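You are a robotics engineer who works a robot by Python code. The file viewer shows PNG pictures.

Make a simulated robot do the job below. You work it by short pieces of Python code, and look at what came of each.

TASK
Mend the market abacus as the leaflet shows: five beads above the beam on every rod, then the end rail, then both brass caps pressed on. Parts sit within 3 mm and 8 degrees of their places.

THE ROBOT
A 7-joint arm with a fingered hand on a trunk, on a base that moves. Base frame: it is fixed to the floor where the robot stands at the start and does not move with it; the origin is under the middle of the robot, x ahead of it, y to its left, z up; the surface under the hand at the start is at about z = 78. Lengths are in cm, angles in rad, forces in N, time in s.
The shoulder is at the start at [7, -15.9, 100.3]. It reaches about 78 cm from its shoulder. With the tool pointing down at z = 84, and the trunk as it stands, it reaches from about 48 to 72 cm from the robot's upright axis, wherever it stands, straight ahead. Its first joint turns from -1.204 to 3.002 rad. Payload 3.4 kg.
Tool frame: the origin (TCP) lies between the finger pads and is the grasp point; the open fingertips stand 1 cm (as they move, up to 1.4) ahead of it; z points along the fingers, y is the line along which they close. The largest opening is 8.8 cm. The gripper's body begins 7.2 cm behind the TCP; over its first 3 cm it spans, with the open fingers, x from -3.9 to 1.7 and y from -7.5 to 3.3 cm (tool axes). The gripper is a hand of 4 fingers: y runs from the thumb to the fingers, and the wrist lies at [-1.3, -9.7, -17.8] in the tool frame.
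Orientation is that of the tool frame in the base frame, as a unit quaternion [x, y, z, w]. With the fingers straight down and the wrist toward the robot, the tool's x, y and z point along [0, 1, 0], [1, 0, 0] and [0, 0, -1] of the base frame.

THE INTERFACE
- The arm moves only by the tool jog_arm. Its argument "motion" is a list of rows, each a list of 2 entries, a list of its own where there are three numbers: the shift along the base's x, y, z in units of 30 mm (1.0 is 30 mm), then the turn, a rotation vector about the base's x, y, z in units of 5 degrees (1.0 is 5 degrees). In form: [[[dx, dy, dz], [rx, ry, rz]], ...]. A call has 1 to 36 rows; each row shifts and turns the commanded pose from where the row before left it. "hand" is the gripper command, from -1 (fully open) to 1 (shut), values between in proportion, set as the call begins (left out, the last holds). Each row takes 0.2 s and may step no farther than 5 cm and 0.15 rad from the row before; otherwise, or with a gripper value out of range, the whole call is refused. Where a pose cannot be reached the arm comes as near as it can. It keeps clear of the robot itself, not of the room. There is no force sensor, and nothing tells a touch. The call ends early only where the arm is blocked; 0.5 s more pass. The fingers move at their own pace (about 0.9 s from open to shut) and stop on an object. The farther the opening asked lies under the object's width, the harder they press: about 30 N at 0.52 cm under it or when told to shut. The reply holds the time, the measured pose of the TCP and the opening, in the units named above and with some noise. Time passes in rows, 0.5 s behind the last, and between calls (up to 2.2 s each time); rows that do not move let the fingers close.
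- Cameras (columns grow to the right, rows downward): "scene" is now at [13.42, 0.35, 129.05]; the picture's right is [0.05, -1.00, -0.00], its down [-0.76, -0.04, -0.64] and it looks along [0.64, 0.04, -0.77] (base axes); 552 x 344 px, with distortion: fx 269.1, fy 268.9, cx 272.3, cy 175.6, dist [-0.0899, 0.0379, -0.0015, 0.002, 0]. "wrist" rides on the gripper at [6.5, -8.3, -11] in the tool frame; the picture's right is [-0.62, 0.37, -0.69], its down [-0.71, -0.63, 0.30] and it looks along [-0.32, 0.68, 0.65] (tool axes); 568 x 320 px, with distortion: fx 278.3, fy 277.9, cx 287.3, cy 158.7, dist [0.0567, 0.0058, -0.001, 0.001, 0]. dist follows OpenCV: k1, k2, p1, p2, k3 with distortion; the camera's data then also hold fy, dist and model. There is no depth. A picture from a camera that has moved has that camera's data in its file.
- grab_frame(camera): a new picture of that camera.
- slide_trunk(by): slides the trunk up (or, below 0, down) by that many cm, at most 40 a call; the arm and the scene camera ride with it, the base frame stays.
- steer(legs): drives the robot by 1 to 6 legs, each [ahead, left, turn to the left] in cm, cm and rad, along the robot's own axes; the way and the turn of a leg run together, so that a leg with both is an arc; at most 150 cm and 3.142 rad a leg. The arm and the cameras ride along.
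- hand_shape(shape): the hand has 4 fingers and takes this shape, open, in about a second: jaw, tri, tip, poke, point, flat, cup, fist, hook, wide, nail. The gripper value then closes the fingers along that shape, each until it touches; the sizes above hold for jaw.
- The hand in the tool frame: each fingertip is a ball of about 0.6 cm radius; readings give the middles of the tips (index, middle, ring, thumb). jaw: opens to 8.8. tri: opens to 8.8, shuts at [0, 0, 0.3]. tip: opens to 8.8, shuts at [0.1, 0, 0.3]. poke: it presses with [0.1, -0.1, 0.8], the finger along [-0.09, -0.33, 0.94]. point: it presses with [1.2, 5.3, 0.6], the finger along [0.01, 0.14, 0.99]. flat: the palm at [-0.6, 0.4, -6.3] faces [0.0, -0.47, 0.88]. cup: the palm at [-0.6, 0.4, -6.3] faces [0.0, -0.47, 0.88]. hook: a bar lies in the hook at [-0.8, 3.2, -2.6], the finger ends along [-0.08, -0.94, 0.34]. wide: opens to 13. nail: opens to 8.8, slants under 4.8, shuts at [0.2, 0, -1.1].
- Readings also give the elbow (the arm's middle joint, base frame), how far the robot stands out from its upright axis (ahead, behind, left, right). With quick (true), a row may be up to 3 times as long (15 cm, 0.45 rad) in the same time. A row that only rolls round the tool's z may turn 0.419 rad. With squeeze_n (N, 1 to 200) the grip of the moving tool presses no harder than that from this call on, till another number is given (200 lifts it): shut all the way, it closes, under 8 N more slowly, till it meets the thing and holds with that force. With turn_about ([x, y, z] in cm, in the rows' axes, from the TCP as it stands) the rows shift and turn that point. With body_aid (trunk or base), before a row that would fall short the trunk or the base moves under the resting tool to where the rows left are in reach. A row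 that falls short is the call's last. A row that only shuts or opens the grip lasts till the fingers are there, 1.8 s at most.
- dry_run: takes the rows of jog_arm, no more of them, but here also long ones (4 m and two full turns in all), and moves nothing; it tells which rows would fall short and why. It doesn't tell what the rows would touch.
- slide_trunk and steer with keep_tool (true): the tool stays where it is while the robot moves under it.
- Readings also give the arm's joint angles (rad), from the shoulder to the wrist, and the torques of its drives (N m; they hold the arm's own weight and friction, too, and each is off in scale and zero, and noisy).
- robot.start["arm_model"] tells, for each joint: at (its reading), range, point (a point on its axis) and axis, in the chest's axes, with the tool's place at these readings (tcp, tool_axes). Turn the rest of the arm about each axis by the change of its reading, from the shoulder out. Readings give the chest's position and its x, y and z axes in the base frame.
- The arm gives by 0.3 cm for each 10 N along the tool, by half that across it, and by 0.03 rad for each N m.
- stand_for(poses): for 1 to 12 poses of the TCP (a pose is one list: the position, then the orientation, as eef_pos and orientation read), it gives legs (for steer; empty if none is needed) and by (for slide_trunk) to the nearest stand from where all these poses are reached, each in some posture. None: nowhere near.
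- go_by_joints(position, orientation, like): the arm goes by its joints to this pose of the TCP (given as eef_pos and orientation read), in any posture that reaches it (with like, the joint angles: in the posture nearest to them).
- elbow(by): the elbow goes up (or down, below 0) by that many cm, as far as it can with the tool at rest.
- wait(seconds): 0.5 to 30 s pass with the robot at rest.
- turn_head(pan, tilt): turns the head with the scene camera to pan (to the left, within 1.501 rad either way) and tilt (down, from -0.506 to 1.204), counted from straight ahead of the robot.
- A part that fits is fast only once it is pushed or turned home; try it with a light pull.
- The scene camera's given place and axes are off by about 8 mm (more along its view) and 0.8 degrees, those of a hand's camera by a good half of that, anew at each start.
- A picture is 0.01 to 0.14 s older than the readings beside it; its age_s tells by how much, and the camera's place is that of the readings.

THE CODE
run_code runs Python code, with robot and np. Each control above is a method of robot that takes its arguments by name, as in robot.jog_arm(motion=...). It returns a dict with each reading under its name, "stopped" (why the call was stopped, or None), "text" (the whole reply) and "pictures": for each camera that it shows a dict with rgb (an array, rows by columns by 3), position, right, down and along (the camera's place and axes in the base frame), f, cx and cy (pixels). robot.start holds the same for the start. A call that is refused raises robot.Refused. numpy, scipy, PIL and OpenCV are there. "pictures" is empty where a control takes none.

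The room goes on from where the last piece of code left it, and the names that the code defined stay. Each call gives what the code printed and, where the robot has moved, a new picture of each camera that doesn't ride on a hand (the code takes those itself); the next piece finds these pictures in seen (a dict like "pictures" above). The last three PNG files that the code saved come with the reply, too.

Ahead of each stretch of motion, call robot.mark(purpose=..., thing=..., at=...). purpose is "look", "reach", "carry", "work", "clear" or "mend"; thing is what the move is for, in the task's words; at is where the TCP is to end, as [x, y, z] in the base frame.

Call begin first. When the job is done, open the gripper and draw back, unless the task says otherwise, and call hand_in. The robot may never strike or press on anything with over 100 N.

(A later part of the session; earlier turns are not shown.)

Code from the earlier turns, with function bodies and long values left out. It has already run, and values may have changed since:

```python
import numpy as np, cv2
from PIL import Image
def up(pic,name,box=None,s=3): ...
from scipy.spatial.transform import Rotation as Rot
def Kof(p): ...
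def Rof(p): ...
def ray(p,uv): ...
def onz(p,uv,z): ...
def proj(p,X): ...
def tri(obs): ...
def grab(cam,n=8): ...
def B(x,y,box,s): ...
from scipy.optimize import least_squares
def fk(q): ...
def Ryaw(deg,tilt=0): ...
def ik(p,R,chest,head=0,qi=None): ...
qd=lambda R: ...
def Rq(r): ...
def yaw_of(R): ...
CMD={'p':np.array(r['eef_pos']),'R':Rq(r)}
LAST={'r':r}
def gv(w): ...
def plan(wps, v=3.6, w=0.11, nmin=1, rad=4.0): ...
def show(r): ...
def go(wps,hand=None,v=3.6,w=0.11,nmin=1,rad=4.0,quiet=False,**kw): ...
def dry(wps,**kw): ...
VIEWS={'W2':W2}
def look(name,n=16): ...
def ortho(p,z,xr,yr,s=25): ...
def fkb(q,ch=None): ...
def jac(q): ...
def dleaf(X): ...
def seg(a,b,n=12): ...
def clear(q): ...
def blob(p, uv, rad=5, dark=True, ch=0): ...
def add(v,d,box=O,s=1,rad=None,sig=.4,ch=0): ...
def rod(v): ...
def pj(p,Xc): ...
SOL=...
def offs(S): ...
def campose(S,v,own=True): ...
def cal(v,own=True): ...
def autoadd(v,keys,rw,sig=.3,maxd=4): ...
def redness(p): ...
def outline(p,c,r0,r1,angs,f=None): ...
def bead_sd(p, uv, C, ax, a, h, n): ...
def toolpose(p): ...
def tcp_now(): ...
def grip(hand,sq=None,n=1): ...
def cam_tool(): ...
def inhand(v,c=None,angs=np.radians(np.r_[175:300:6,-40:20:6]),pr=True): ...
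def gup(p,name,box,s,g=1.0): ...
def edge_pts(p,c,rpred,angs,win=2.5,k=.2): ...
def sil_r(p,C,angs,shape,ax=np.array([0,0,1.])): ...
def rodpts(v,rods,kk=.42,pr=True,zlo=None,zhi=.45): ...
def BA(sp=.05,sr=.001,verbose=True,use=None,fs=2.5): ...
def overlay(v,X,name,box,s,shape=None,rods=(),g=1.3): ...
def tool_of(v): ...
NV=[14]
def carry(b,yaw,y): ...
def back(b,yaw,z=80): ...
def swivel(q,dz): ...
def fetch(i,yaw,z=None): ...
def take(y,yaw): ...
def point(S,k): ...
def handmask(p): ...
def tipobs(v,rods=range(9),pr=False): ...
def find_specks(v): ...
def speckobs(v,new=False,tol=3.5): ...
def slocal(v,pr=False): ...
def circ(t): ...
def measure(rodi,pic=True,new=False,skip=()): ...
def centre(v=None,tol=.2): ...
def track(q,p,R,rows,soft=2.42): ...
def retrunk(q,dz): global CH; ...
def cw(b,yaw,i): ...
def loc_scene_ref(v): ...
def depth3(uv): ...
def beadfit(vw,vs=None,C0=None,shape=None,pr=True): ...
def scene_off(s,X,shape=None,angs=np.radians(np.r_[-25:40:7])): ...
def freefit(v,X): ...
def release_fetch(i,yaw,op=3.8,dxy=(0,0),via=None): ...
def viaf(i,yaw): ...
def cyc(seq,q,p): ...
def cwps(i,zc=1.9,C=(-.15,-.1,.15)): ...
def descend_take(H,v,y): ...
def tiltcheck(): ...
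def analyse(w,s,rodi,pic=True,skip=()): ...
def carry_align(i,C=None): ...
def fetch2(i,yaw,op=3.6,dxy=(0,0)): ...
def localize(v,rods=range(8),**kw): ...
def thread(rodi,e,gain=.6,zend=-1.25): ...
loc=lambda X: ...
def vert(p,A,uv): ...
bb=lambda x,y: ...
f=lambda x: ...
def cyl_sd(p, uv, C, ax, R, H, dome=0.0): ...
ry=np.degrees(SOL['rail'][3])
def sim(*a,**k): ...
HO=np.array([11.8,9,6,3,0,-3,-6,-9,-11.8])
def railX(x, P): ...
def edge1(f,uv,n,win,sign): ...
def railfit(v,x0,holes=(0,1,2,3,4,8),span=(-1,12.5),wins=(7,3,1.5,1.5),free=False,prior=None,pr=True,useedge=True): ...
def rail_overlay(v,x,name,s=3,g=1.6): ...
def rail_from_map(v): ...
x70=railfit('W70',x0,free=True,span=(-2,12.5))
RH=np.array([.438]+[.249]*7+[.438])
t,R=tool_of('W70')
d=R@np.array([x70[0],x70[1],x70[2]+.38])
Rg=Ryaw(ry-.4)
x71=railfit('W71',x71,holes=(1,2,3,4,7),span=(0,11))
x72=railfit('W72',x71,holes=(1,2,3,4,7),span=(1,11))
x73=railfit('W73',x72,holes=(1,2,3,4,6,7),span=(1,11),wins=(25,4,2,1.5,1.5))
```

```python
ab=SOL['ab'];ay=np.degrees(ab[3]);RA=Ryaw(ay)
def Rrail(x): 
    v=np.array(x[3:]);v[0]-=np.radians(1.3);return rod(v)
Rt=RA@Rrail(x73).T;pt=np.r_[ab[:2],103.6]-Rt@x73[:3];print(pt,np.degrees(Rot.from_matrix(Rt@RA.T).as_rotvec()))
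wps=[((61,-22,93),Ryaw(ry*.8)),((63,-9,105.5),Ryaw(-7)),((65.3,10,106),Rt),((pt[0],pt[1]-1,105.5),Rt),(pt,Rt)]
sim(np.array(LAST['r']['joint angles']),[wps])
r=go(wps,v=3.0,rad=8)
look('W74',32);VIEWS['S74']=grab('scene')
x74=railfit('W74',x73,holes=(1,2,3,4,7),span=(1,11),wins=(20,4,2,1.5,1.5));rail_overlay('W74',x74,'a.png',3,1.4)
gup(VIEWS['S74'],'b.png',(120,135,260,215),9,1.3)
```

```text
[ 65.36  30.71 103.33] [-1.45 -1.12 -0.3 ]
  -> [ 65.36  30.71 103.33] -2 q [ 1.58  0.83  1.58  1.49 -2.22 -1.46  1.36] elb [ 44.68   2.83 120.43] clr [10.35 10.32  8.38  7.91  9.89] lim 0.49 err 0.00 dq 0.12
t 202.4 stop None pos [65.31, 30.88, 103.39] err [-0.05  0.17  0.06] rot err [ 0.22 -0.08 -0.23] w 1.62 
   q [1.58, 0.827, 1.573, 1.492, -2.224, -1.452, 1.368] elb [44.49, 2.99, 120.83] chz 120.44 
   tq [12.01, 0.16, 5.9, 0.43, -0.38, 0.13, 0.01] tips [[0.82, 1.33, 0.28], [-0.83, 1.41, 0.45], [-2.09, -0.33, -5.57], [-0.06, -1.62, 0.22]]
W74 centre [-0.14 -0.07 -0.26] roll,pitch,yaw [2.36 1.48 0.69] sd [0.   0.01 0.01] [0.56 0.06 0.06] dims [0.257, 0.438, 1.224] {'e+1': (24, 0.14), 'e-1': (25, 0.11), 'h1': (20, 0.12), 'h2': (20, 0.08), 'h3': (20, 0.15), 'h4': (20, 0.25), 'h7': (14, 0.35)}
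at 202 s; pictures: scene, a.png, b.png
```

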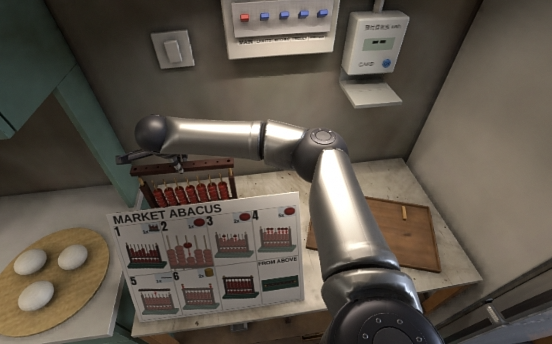

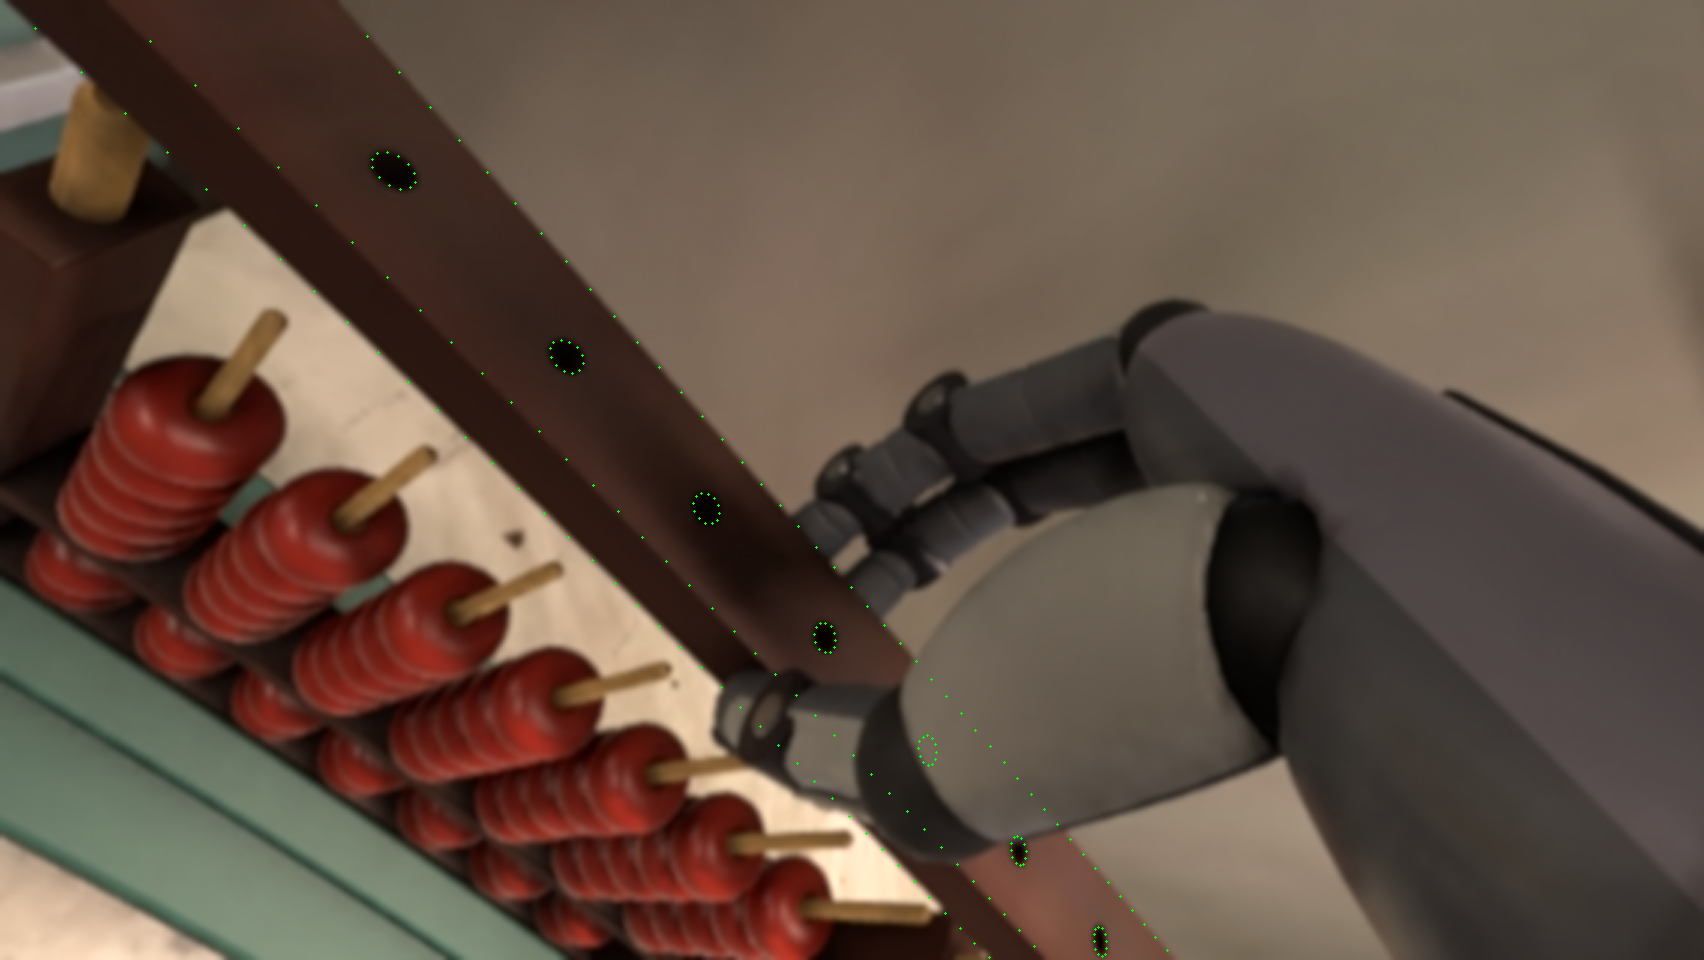

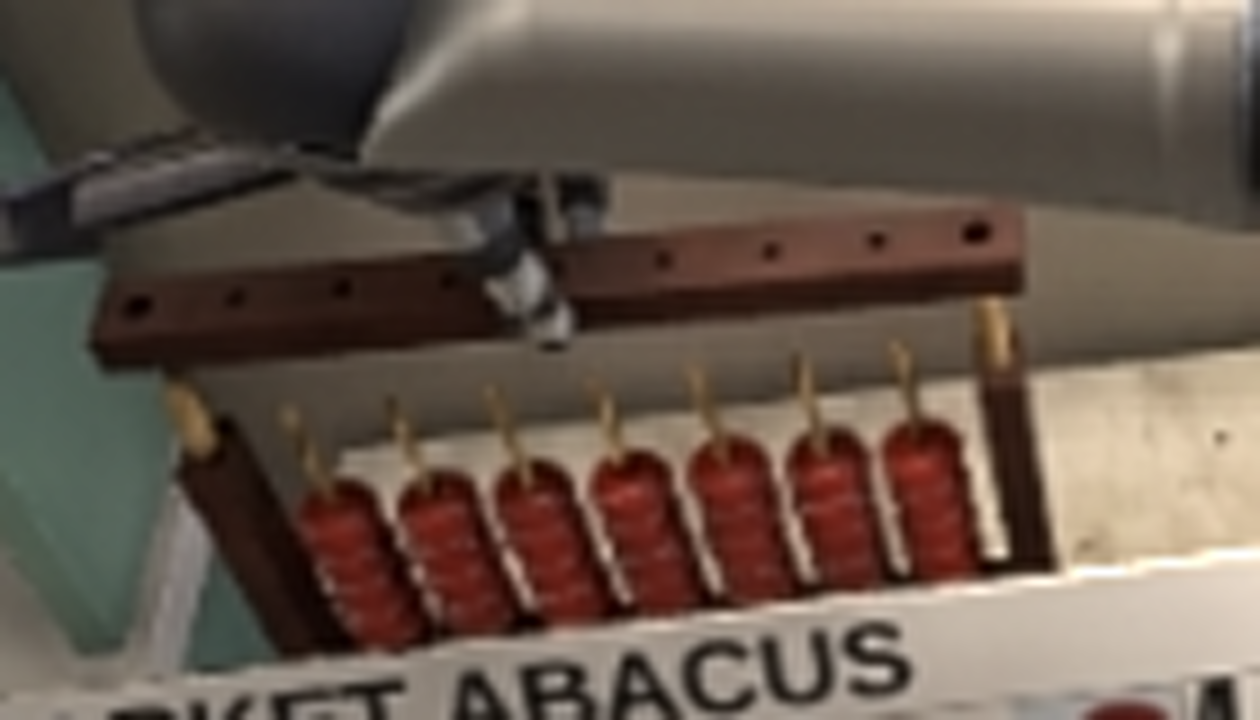

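```python
def railfit(v,x0,holes=(1,2,3,4,6,7),spans=((2.5,11),(-9.6,-6.2)),wins=(3,2,1.5,1.5),pr=True):
    ct=cam_tool();Rc=Rof(ct);im=VIEWS[v]['rgbf'];f=im[...,0].copy();x=np.array(x0,float);ang=np.linspace(0,2*np.pi,20,endpoint=False)
    for it,win in enumerate(wins):
        M=[];U=[];N=[];G=[];sg=[]
        for h in holes:
            c=proj(ct,railX(x,[HO[h],0,0]))[0]
            for a in ang:
                P=lambda a,r=RH[h]:proj(ct,railX(x,[HO[h]+r*np.cos(a),r*np.sin(a),0]))[0]
                uv=P(a);t=P(a+.05)-P(a-.05);n=np.array([t[1],-t[0]])/np.linalg.norm(t);n*=np.sign(n@(uv-c));e=edge1(f,uv,n,min(win,2.5),1)
                if e and e[1]>3: M.append((h,np.cos(a),np.sin(a)));U.append(e[0]);N.append(n);G.append('h%d'%h);sg.append(.35)
        for k,sp in enumerate(spans):
            for side in(-1,1):
                for s in np.arange(sp[0],sp[1],.3):
                    P=lambda s,w=1.2:proj(ct,railX(x,[s,side*w,0]))[0]
                    uv=P(s);t=P(s+.1)-uv;n=np.array([t[1],-t[0]])/np.linalg.norm(t);n*=np.sign(n@(P(s,1.5)-uv));e=edge1(f if side<0 else im[...,1],uv,n,win+.5,-1 if side<0 else 0)
                    if e and e[1]>3: M.append((-1,s,side));U.append(e[0]);N.append(n);G.append('e%d%+d'%(k,side));sg.append(.6)
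        M=np.array(M,float);U=np.array(U);N=np.array(N);G=np.array(G);sg=np.array(sg);hi=M[:,0].astype(int)
        def res(z,raw=False):
            r=RH[hi]+z[6];P=np.where((hi>=0)[:,None],np.c_[HO[hi]+r*M[:,1],r*M[:,2],0*r],np.c_[M[:,1],z[7]*M[:,2],0*r])
            e=((pj(ct,(railX(z[:6],P)-ct['position'])@Rc)-U)*N).sum(1)
            return e if raw else np.r_[e/sg,(z[:6]-x0)/np.r_[[.5]*3,.02,.05,.1],(z[6:]-[0,1.225])/[.02,.01]]
        r_=least_squares(res,np.r_[x,0,1.225],loss='cauchy');x=r_.x[:6];e=res(r_.x,True)
    if pr: print(v,'centre',x[:3],'roll,pitch,yaw',np.degrees(x[3:]),r_.x[6:].round(3).tolist(),{str(g):(int((G==g).sum()),round(float(np.sqrt((e[G==g]**2).mean())),2)) for g in np.unique(G)})
    return x
RT_=1.35;PINZ=100.55
def railstate(v,x,pr=True):
    t,R=tool_of(v);Rr=R@Rrail(x);c=t+R@x[:3];out=[]
    for h,k in[(0,'r0'),(8,'r8')]:
        T=point(SOL,k);out.append(c+Rr@[HO[h],0,RT_]-np.r_[T[:2],PINZ])
    E=Rot.from_matrix(Rr@RA.T).as_rotvec()
    if pr: print('left hole-pin',out[0],'right',out[1],'rot err (deg, base xyz)',np.degrees(E))
    return np.array(out),E,c,Rr
def holes_scene(s,c,Rr):
    p=cal(s);o={}
    for h in [0,1,2,5,6,7,8]:
        uv=proj(p,c+Rr@[HO[h],0,0])[0];o[h]=(blob(p,uv,3 if h in(0,8) else 2.3)-uv).round(2).tolist()
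    return o
x74=railfit('W74',x74);localize('W74',rods=range(9));st=railstate('W74',x74)
localize('W74',rods=range(1,8));st=railstate('W74',x74)
pr0=cal('S30');slocal('S74',True);print(holes_scene('S74',*st[2:]))
for v,x in [('W71',x71),('W73',x73)]: railfit(v,x,holes=(1,2,3,4,7))
```

```text
W74 centre [-0.14 -0.06 -0.26] roll,pitch,yaw [2.42 1.5  0.65] [0.007, 1.225] {'e0+1': (28, 0.12), 'e0-1': (29, 0.09), 'e1+1': (8, 0.09), 'e1-1': (3, 0.05), 'h1': (20, 0.16), 'h2': (20, 0.09), 'h3': (20, 0.18), 'h4': (20, 0.21), 'h6': (19, 0.68), 'h7': (15, 0.35)}
W74 n [ 0.06  0.07 -0.02  0.08 -0.04 -0.06] sd [0.02 0.02 0.02] {1: (8, -0.0), 2: (7, 0.0), 3: (8, 0.01), 4: (8, -0.02), 5: (3, 0.02), 6: (4, -0.04)} {'r1': 0.1, 'r2': 0.2, 'r3': 0.0, 'r4': 0.1, 'r6': 0.4, 'k2': 0.1}
left hole-pin [ 0.12 -0.11  1.75] right [-0.36 -0.11  1.63] rot err (deg, base xyz) [ 0.29 -0.13 -1.17]
W74 n [ 0.06  0.07 -0.02  0.08 -0.04 -0.05] sd [0.02 0.02 0.02] {1: (8, -0.0), 2: (7, 0.01), 3: (8, 0.01), 4: (8, -0.02), 5: (3, 0.02), 6: (4, -0.04)} {'r1': 0.1, 'r2': 0.3, 'r3': 0.0, 'r4': 0.1, 'r6': 0.4, 'k2': 0.1}
left hole-pin [ 0.12 -0.11  1.75] right [-0.36 -0.11  1.63] rot err (deg, base xyz) [ 0.29 -0.13 -1.17]
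S74 80 [ 0.09 -0.19  0.41  0.26  0.31  0.27] med res 0.06
{0: [-0.43, -0.63], 1: [-0.65, -0.49], 2: [-0.54, -0.57], 5: [-0.44, -0.42], 6: [0.0, -0.47], 7: [-0.19, -0.54], 8: [-0.19, -0.43]}
W71 centre [-0.11  0.08 -0.24] roll,pitch,yaw [ 1.31 -0.23 -0.09] [0.002, 1.227] {'e0+1': (29, 0.23), 'e0-1': (29, 0.12), 'e1+1': (5, 0.44), 'e1-1': (4, 0.15), 'h1': (20, 0.1), 'h2': (20, 0.09), 'h3': (20, 0.1), 'h4': (20, 0.07), 'h7': (20, 0.09)}
W73 centre [-0.06 -0.03 -0.27] roll,pitch,yaw [ 2.8   1.42 -0.31] [0.003, 1.228] {'e0+1': (28, 0.17), 'e0-1': (29, 0.17), 'e1+1': (8, 0.21), 'e1-1': (4, 0.06), 'h1': (20, 0.15), 'h2': (20, 0.09), 'h3': (20, 0.08), 'h4': (20, 0.07), 'h7': (20, 0.13)}
at 202 s; pictures: none, as the robot has not moved
```

```python
XR=[x74]
def railmove(st,gap,g=1.0,v=.6,grot=1.0,tilt=True):
    o,E,c,Rr=st;m=o.mean(0);E=E*grot*np.array([1 if tilt else 0,1 if tilt else 0,1]);dR=rod(-E)
    t=CMD['p'];piv=Rr@[0,0,RT_]+c;tt=tool_of(XR[1])[0];sh=dR@(tt-piv)-(tt-piv)
    d=np.array([-g*m[0],-g*m[1],gap-m[2]])+sh
    if d[2]<-.7: wps=[(t+[d[0],d[1],d[2]*.4],dR@CMD['R']),(t+d,dR@CMD['R'])]
    else: wps=[(t+d,dR@CMD['R'])]
    return go(wps,v=v,rad=.2)
def railmeasure(pic=True,rods=range(1,8),wins=(4,2,1.5,1.5)):
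    NV[0]=max(NV[0],74)+1;w='W%d'%NV[0];s='S%d'%NV[0];look(w,32);VIEWS[s]=grab('scene',4)
    x=railfit(w,XR[0],wins=wins);localize(w,rods=rods);XR[:]=[x,w];st=railstate(w,x)
    if pic: rail_overlay(w,x,'a.png',2,1.4);gup(VIEWS[s],'b.png',(120,140,250,210),8,1.3)
    return st
XR[:]=[x74,'W74']
r=railmove(st,.5)
st=railmeasure()
```

```text
t 204.3 stop None pos [65.46, 30.85, 102.14] err [-0.02  0.03  0.01] rot err [ 0.09 -0.11 -0.1 ] w 1.62 
   q [1.567, 0.827, 1.557, 1.484, -2.227, -1.417, 1.356] elb [44.34, 2.82, 120.47] chz 120.44 
   tq [12.7, 0.59, 6.01, 0.36, -0.31, 0.06, 0.02] tips [[0.82, 1.33, 0.28], [-0.83, 1.41, 0.45], [-2.09, -0.33, -5.57], [-0.06, -1.62, 0.22]]
W75 centre [-0.15 -0.06 -0.26] roll,pitch,yaw [2.36 1.52 0.58] [0.006, 1.224] {'e0+1': (28, 0.11), 'e0-1': (29, 0.09), 'e1+1': (8, 0.11), 'e1-1': (3, 0.03), 'h1': (20, 0.18), 'h2': (20, 0.1), 'h3': (20, 0.18), 'h4': (20, 0.2), 'h6': (18, 0.6), 'h7': (15, 0.33)}
W75 n [ 0.08  0.07  0.02 -0.   -0.03 -0.02] sd [0.02 0.01 0.06] {1: (8, -0.05), 2: (8, 0.06), 3: (8, 0.03), 4: (8, -0.02), 6: (5, -0.02)} {'k2': 0.1}
left hole-pin [-0.06 -0.06  0.51] right [ 0.04 -0.07  0.51] rot err (deg, base xyz) [-0.02  0.02  0.22]
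at 204 s; pictures: scene, a.png, b.png
```

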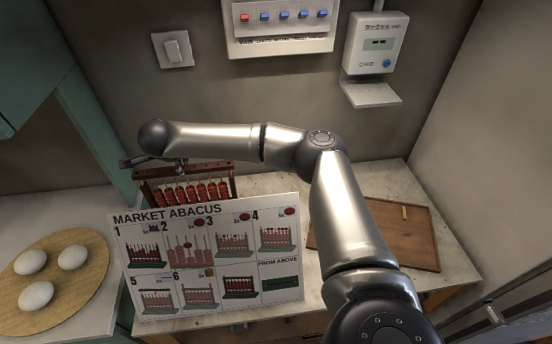

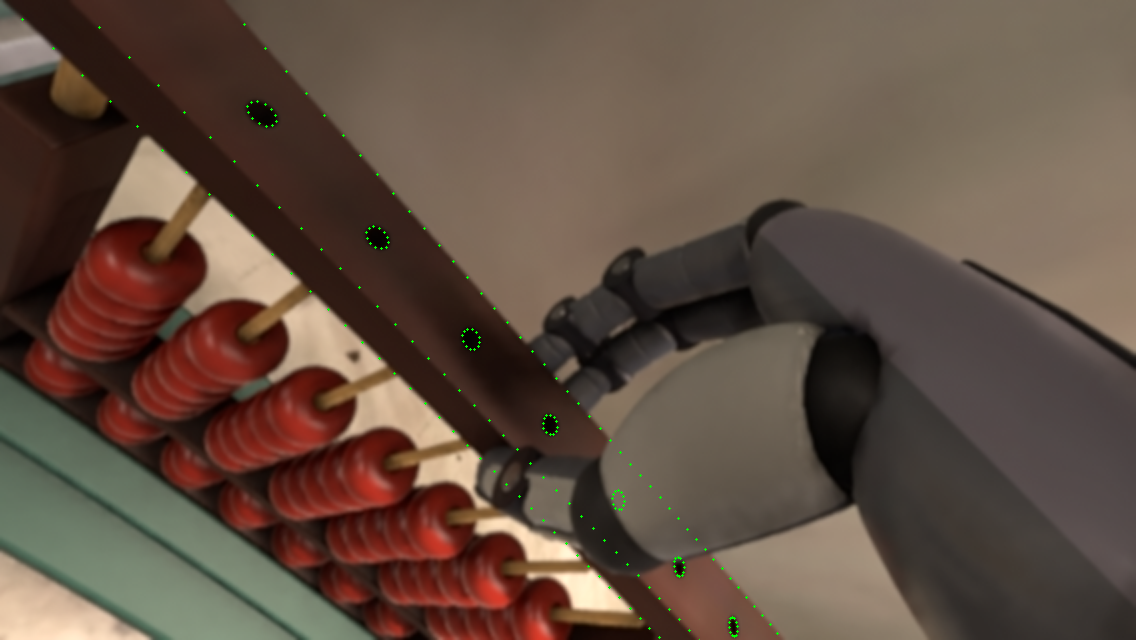

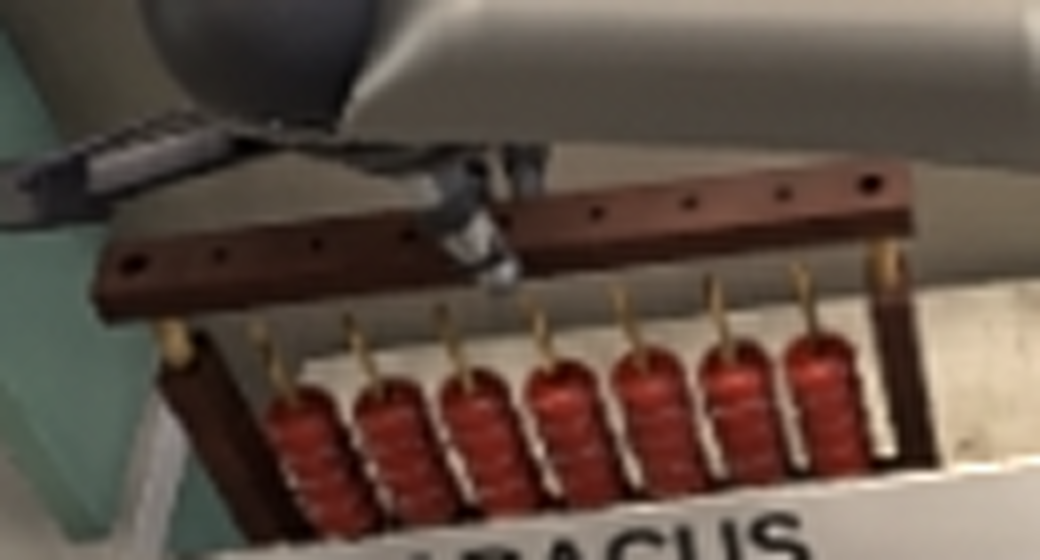

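```python
import inspect
st=railmeasure()
Image.fromarray(np.clip(VIEWS['S%d'%NV[0]]['rgbf'],0,255).astype(np.uint8)).resize((1104,688),Image.BICUBIC).save('c.png')
```

```text
W76 centre [-0.15 -0.06 -0.26] roll,pitch,yaw [2.32 1.52 0.59] [0.006, 1.224] {'e0+1': (28, 0.12), 'e0-1': (29, 0.09), 'e1+1': (8, 0.07), 'e1-1': (3, 0.02), 'h1': (20, 0.17), 'h2': (20, 0.11), 'h3': (20, 0.19), 'h4': (20, 0.19), 'h6': (18, 0.61), 'h7': (15, 0.33)}
W76 n [ 0.08  0.07  0.02 -0.   -0.03 -0.02] sd [0.02 0.01 0.06] {1: (8, -0.05), 2: (8, 0.06), 3: (8, 0.03), 4: (8, -0.02), 6: (5, -0.02)} {'k2': 0.1}
left hole-pin [-0.05 -0.06  0.5 ] right [ 0.04 -0.07  0.51] rot err (deg, base xyz) [-0.02 -0.02  0.22]
at 204 s; pictures: a.png, b.png, c.png
```

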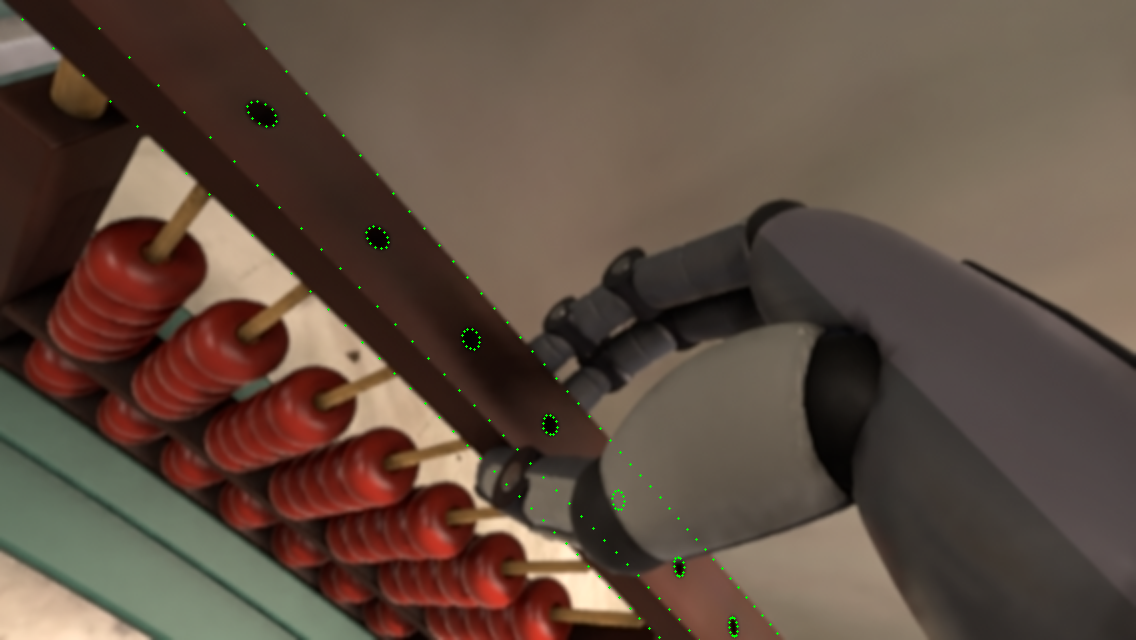

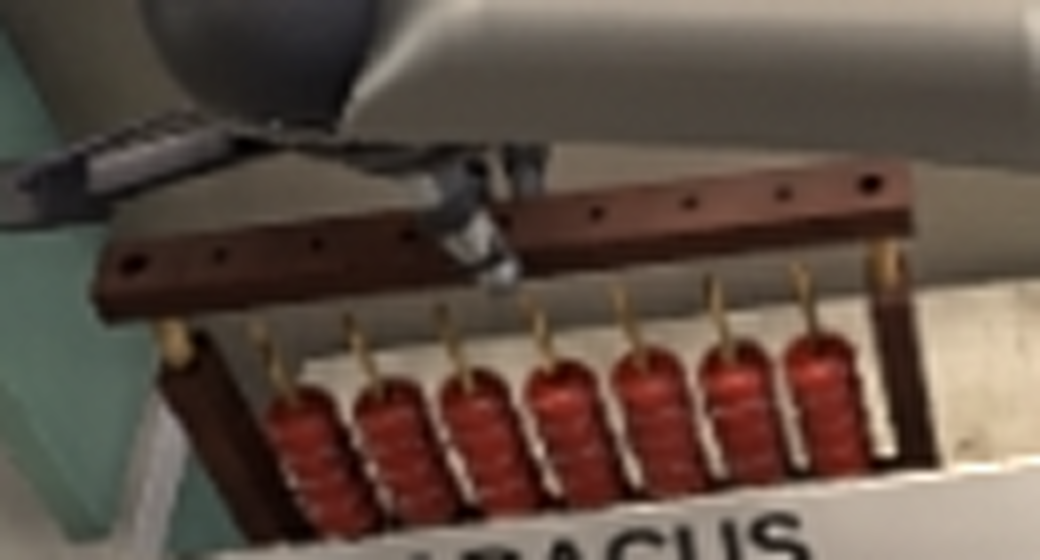

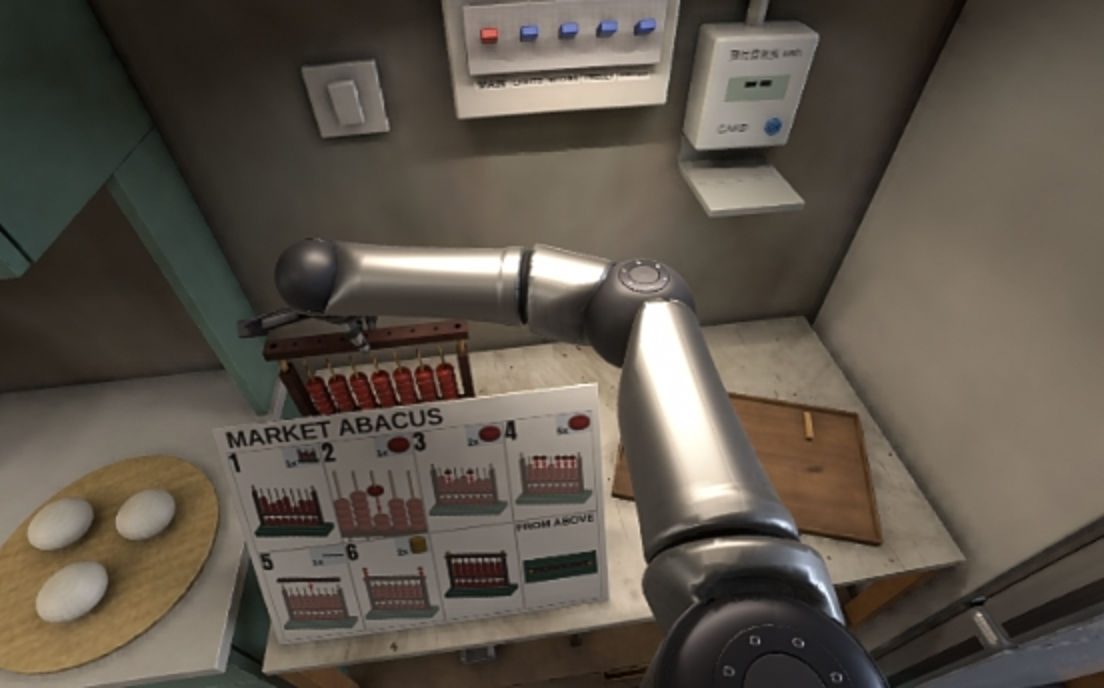

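```python
robot.mark(purpose='carry',thing='end rail',at=[65.45,30.9,99.0])
r=railmove(st,-0.45,g=1.0,v=.45)
st=railmeasure()
```

```text
t 205.7 stop None pos [65.33, 30.77, 101.24] err [-0.16 -0.12  0.06] rot err [ 0.23 -0.13  0.12] w 1.66 
   q [1.555, 0.829, 1.545, 1.489, -2.236, -1.401, 1.372] elb [44.33, 2.64, 120.31] chz 120.44 
   tq [11.5, 1.12, 5.6, 0.37, -0.22, -0.1, -0.06] tips [[0.64, 1.4, 0.29], [-0.74, 1.44, 0.35], [-2.09, -0.33, -5.57], [-0.12, -1.74, 0.18]]
W77 centre [-0.15 -0.06 -0.25] roll,pitch,yaw [2.35 3.45 0.37] [0.008, 1.226] {'e0+1': (28, 0.13), 'e0-1': (29, 0.06), 'e1+1': (8, 0.11), 'e1-1': (3, 0.15), 'h1': (20, 0.14), 'h2': (20, 0.1), 'h3': (20, 0.18), 'h4': (20, 0.23), 'h6': (15, 0.55), 'h7': (16, 0.39)}
W77 n [ 0.01  0.05 -0.    0.01 -0.   -0.01] sd [0.02 0.02 0.08] {1: (6, -0.04), 2: (6, 0.04), 3: (4, 0.05), 4: (3, -0.05)} {}
left hole-pin [-0.17 -0.05  0.03] right [ 0.05 -0.06 -0.79] rot err (deg, base xyz) [ 1.97 -0.06  0.53]
at 206 s; pictures: scene, a.png, b.png
```

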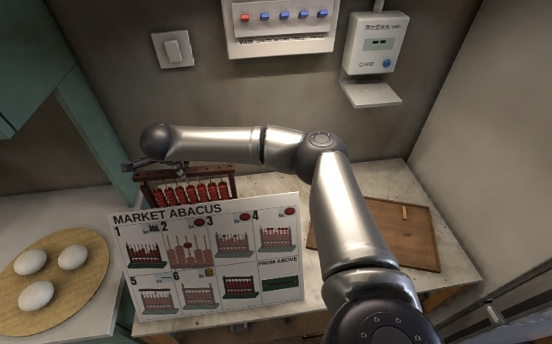

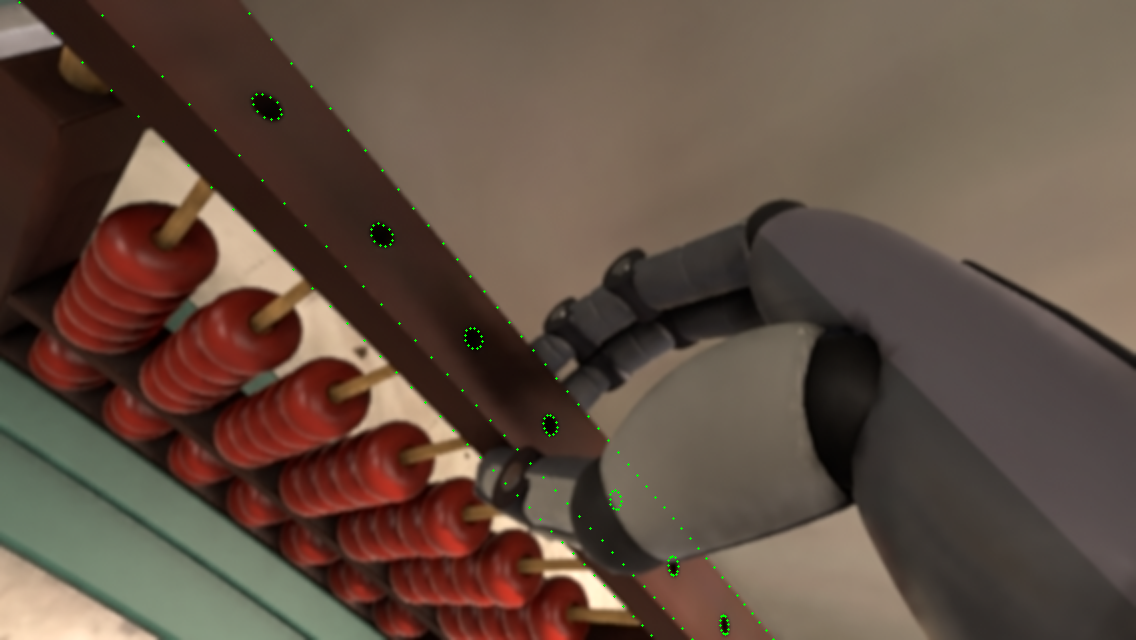

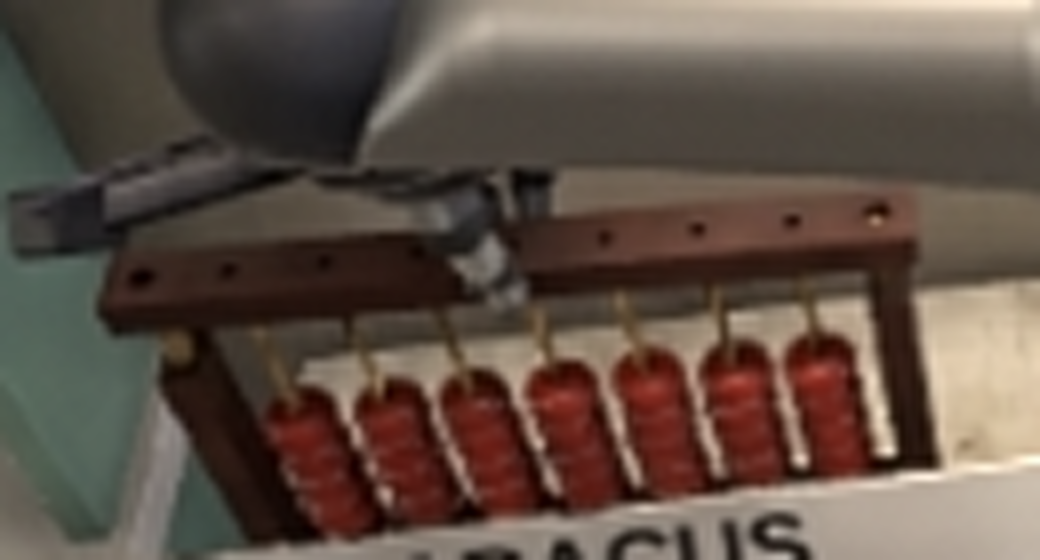

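```python
robot.mark(purpose='carry',thing='end rail',at=[65.45,30.9,99.0])
r=go([(CMD['p']+[.11,.06,0.0],rod(np.radians([-0.3,0,-0.45]))@CMD['R'])],v=.2,nmin=2)
st=railmeasure()
```

```text
t 206.6 stop None pos [65.39, 30.85, 101.19] err [-0.21 -0.1   0.01] rot err [-0.03  0.11  0.23] w 1.66 
   q [1.557, 0.815, 1.541, 1.468, -2.232, -1.41, 1.37] elb [44.72, 3.25, 120.03] chz 120.44 
   tq [13.06, -0.24, 6.15, -0.21, -0.33, 0.06, -0.04] tips [[0.64, 1.4, 0.29], [-0.74, 1.44, 0.35], [-2.09, -0.33, -5.57], [-0.12, -1.74, 0.18]]
W78 centre [-0.15 -0.06 -0.25] roll,pitch,yaw [2.38 1.87 0.15] [0.006, 1.225] {'e0+1': (28, 0.11), 'e0-1': (29, 0.1), 'e1+1': (8, 0.11), 'e1-1': (3, 0.13), 'h1': (20, 0.2), 'h2': (20, 0.08), 'h3': (20, 0.17), 'h4': (20, 0.2), 'h6': (15, 0.41), 'h7': (16, 0.35)}
W78 n [-0.06  0.03 -0.    0.    0.01 -0.03] sd [0.02 0.02 0.08] {1: (5, -0.05), 2: (5, 0.07), 3: (5, 0.05), 4: (4, -0.08)} {}
left hole-pin [-0.01  0.01 -0.42] right [ 0.12 -0.01 -0.36] rot err (deg, base xyz) [-0.14  0.14  0.31]
at 207 s; pictures: scene, a.png, b.png
```

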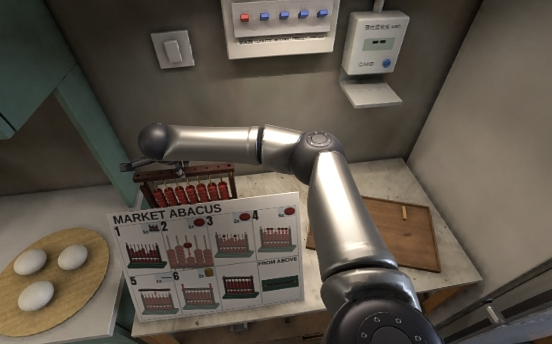

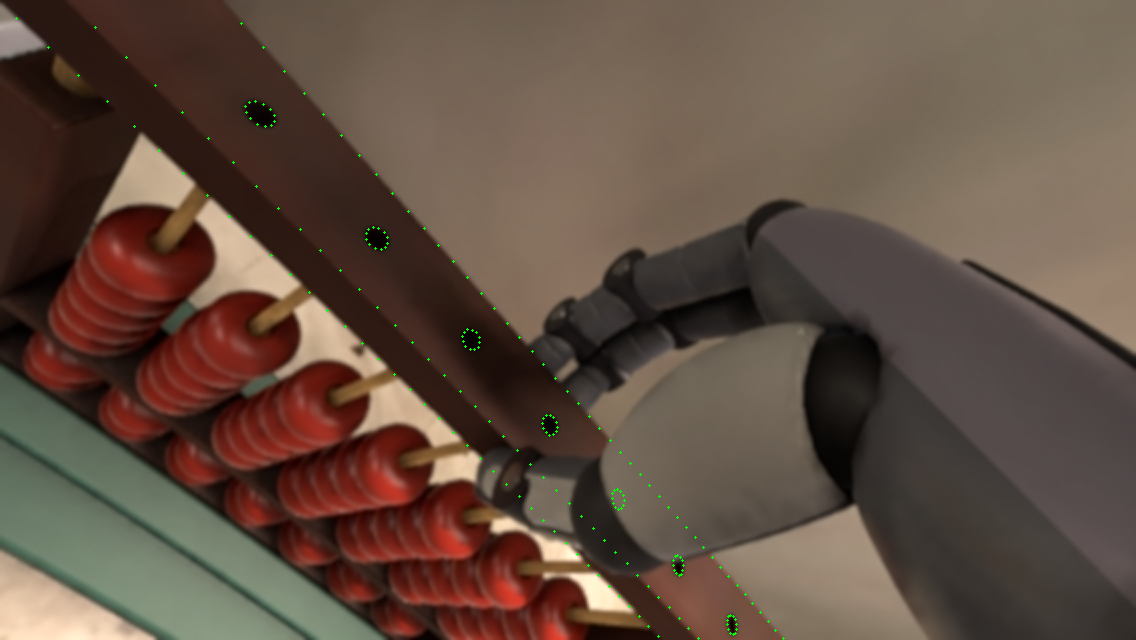

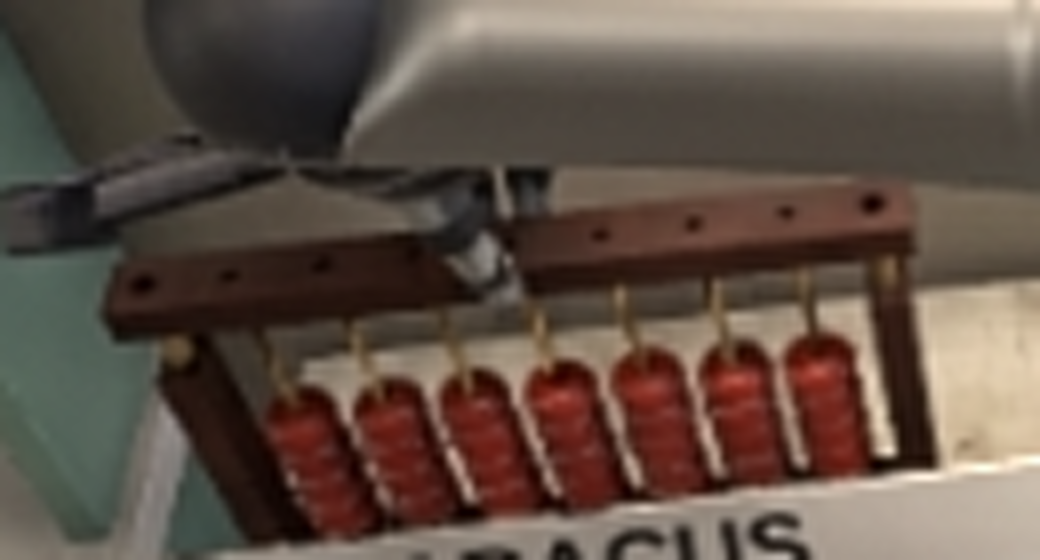

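```python
r=go([(CMD['p']+[-.05,0,-1.65],CMD['R'])],v=.4)
st=railmeasure(rods=range(1,5))
```

```text
t 208.6 stop None pos [65.54, 30.96, 99.47] err [-0.01  0.01 -0.06] rot err [-0.03  0.11  0.23] w 1.66 
   q [1.536, 0.81, 1.532, 1.463, -2.248, -1.389, 1.386] elb [44.6, 3.42, 119.14] chz 120.08 
   tq [12.81, -0.55, 6.36, 0.52, -0.32, 0.4, 0.06] tips [[0.64, 1.4, 0.29], [-0.81, 1.43, 0.36], [-2.09, -0.33, -5.57], [-0.12, -1.74, 0.18]]
W79 centre [-0.15 -0.08 -0.26] roll,pitch,yaw [2.16 1.21 0.49] [0.005, 1.224] {'e0+1': (28, 0.1), 'e0-1': (29, 0.09), 'e1+1': (8, 0.05), 'e1-1': (3, 0.09), 'h1': (20, 0.19), 'h2': (20, 0.09), 'h3': (20, 0.17), 'h4': (20, 0.16), 'h6': (19, 0.61), 'h7': (15, 0.32)}
no rods
left hole-pin [ 0.01  0.04 -2.32] right [-0.04  0.03 -1.96] rot err (deg, base xyz) [-0.87 -0.11 -0.12]
at 209 s; pictures: scene, a.png, b.png
```

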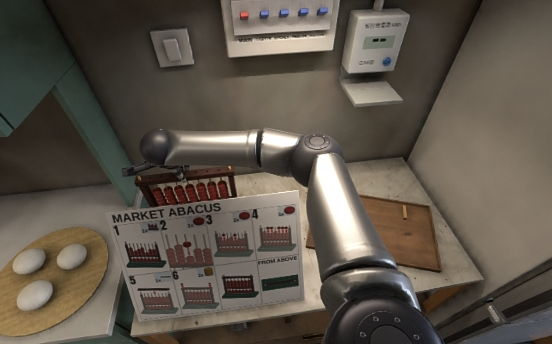

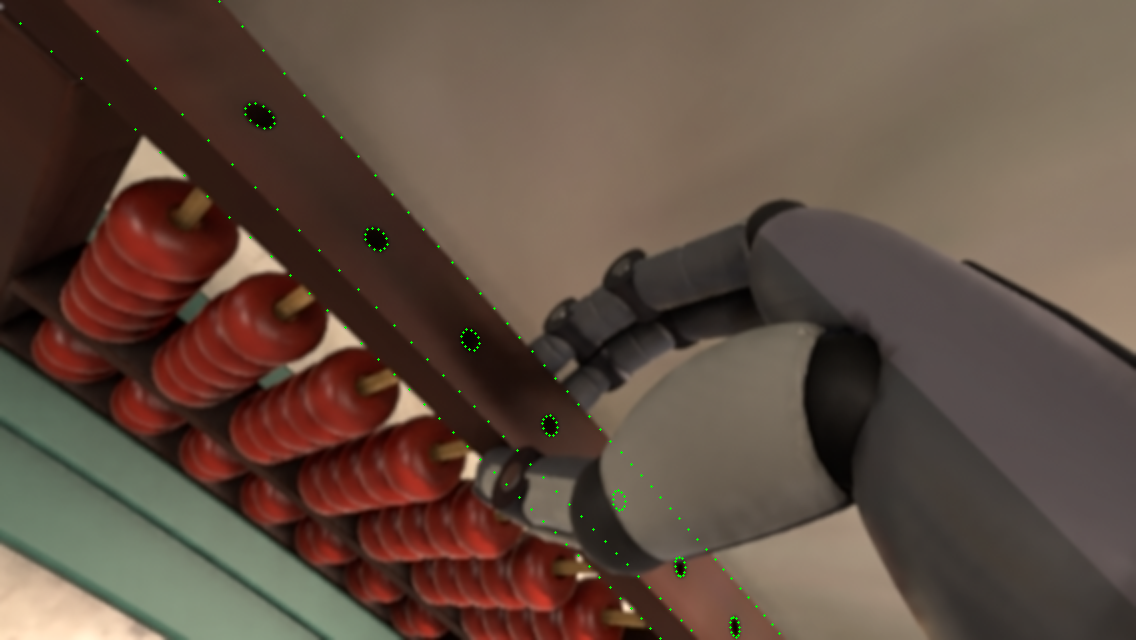

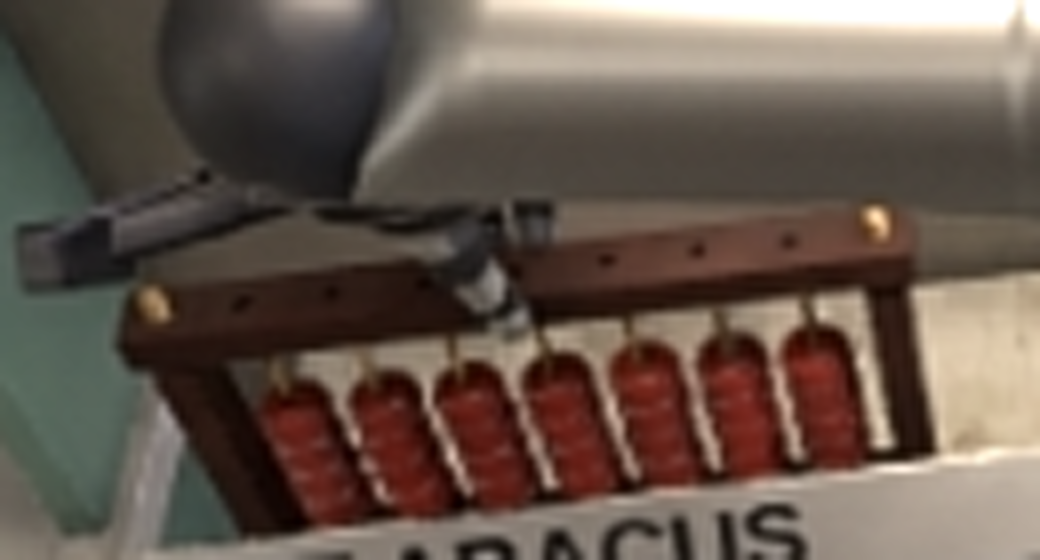

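```python
robot.mark(purpose='work',thing='end rail',at=[65.5,30.95,98.9])
r=go([(CMD['p']+[0,0,-.85],rod(np.radians([.4,0,0]))@CMD['R'])],v=.3)
st=railmeasure(rods=range(1,5))
```

```text
t 209.8 stop None pos [65.42, 30.92, 99.16] err [-0.13 -0.03  0.48] rot err [ 0.13 -0.14  0.24] w 1.64 
   q [1.527, 0.813, 1.527, 1.466, -2.255, -1.372, 1.4] elb [44.65, 3.51, 119.25] chz 120.04 
   tq [8.77, -0.28, 4.03, 0.89, 0.33, 0.38, 0.06] tips [[0.64, 1.4, 0.29], [-0.81, 1.42, 0.28], [-2.09, -0.33, -5.57], [-0.12, -1.74, 0.18]]
W80 centre [-0.16 -0.07 -0.34] roll,pitch,yaw [2.7  1.39 0.29] [0.002, 1.225] {'e0+1': (28, 0.14), 'e0-1': (29, 0.11), 'e1+1': (9, 0.67), 'e1-1': (3, 0.16), 'h1': (17, 0.28), 'h2': (17, 0.2), 'h3': (20, 0.35), 'h4': (19, 0.46), 'h6': (18, 0.49), 'h7': (16, 0.24)}
no rods
left hole-pin [-0.03  0.02 -2.44] right [ 0.04  0.01 -2.43] rot err (deg, base xyz) [-0.02  0.33  0.15]
at 210 s; pictures: scene, a.png, b.png
```

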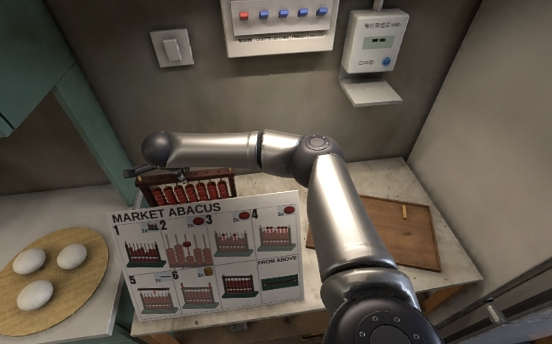

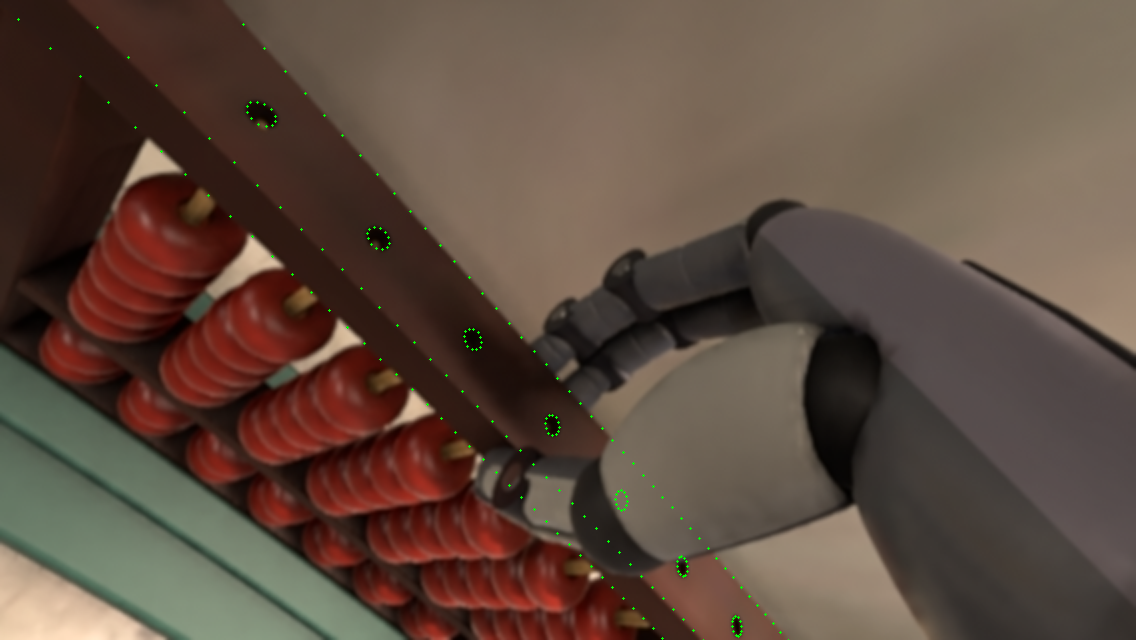

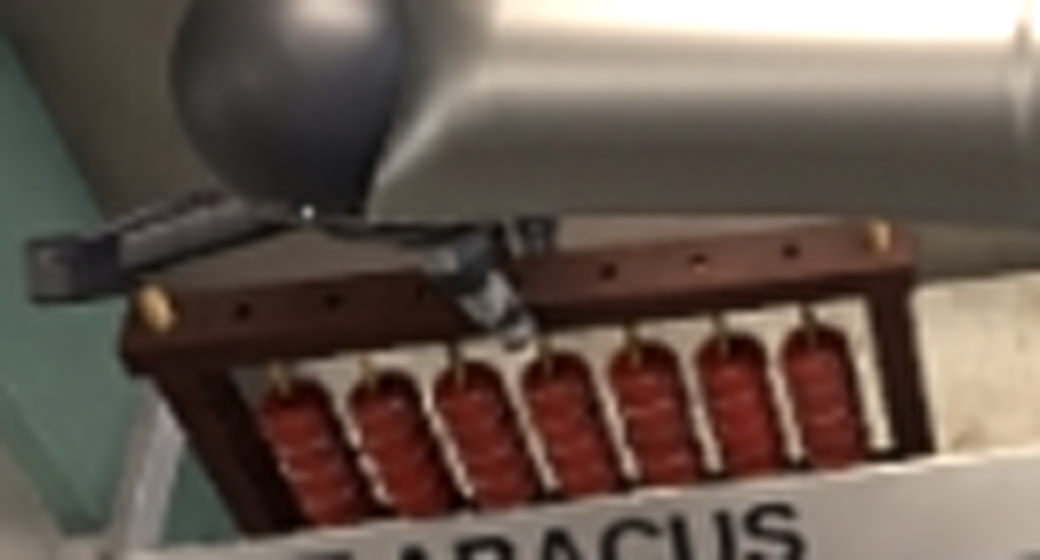

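```python
look('W81',64);VIEWS['S81']=grab('scene',32)
gup(VIEWS['W81'],'a.png',(0,0,130,110),8,4.0)
gup(VIEWS['W79'],'b.png',(0,0,130,110),8,4.0)
gup(VIEWS['S81'],'c.png',(128,160,244,200),10,2.2)
```

```text
at 210 s; pictures: a.png, b.png, c.png
```

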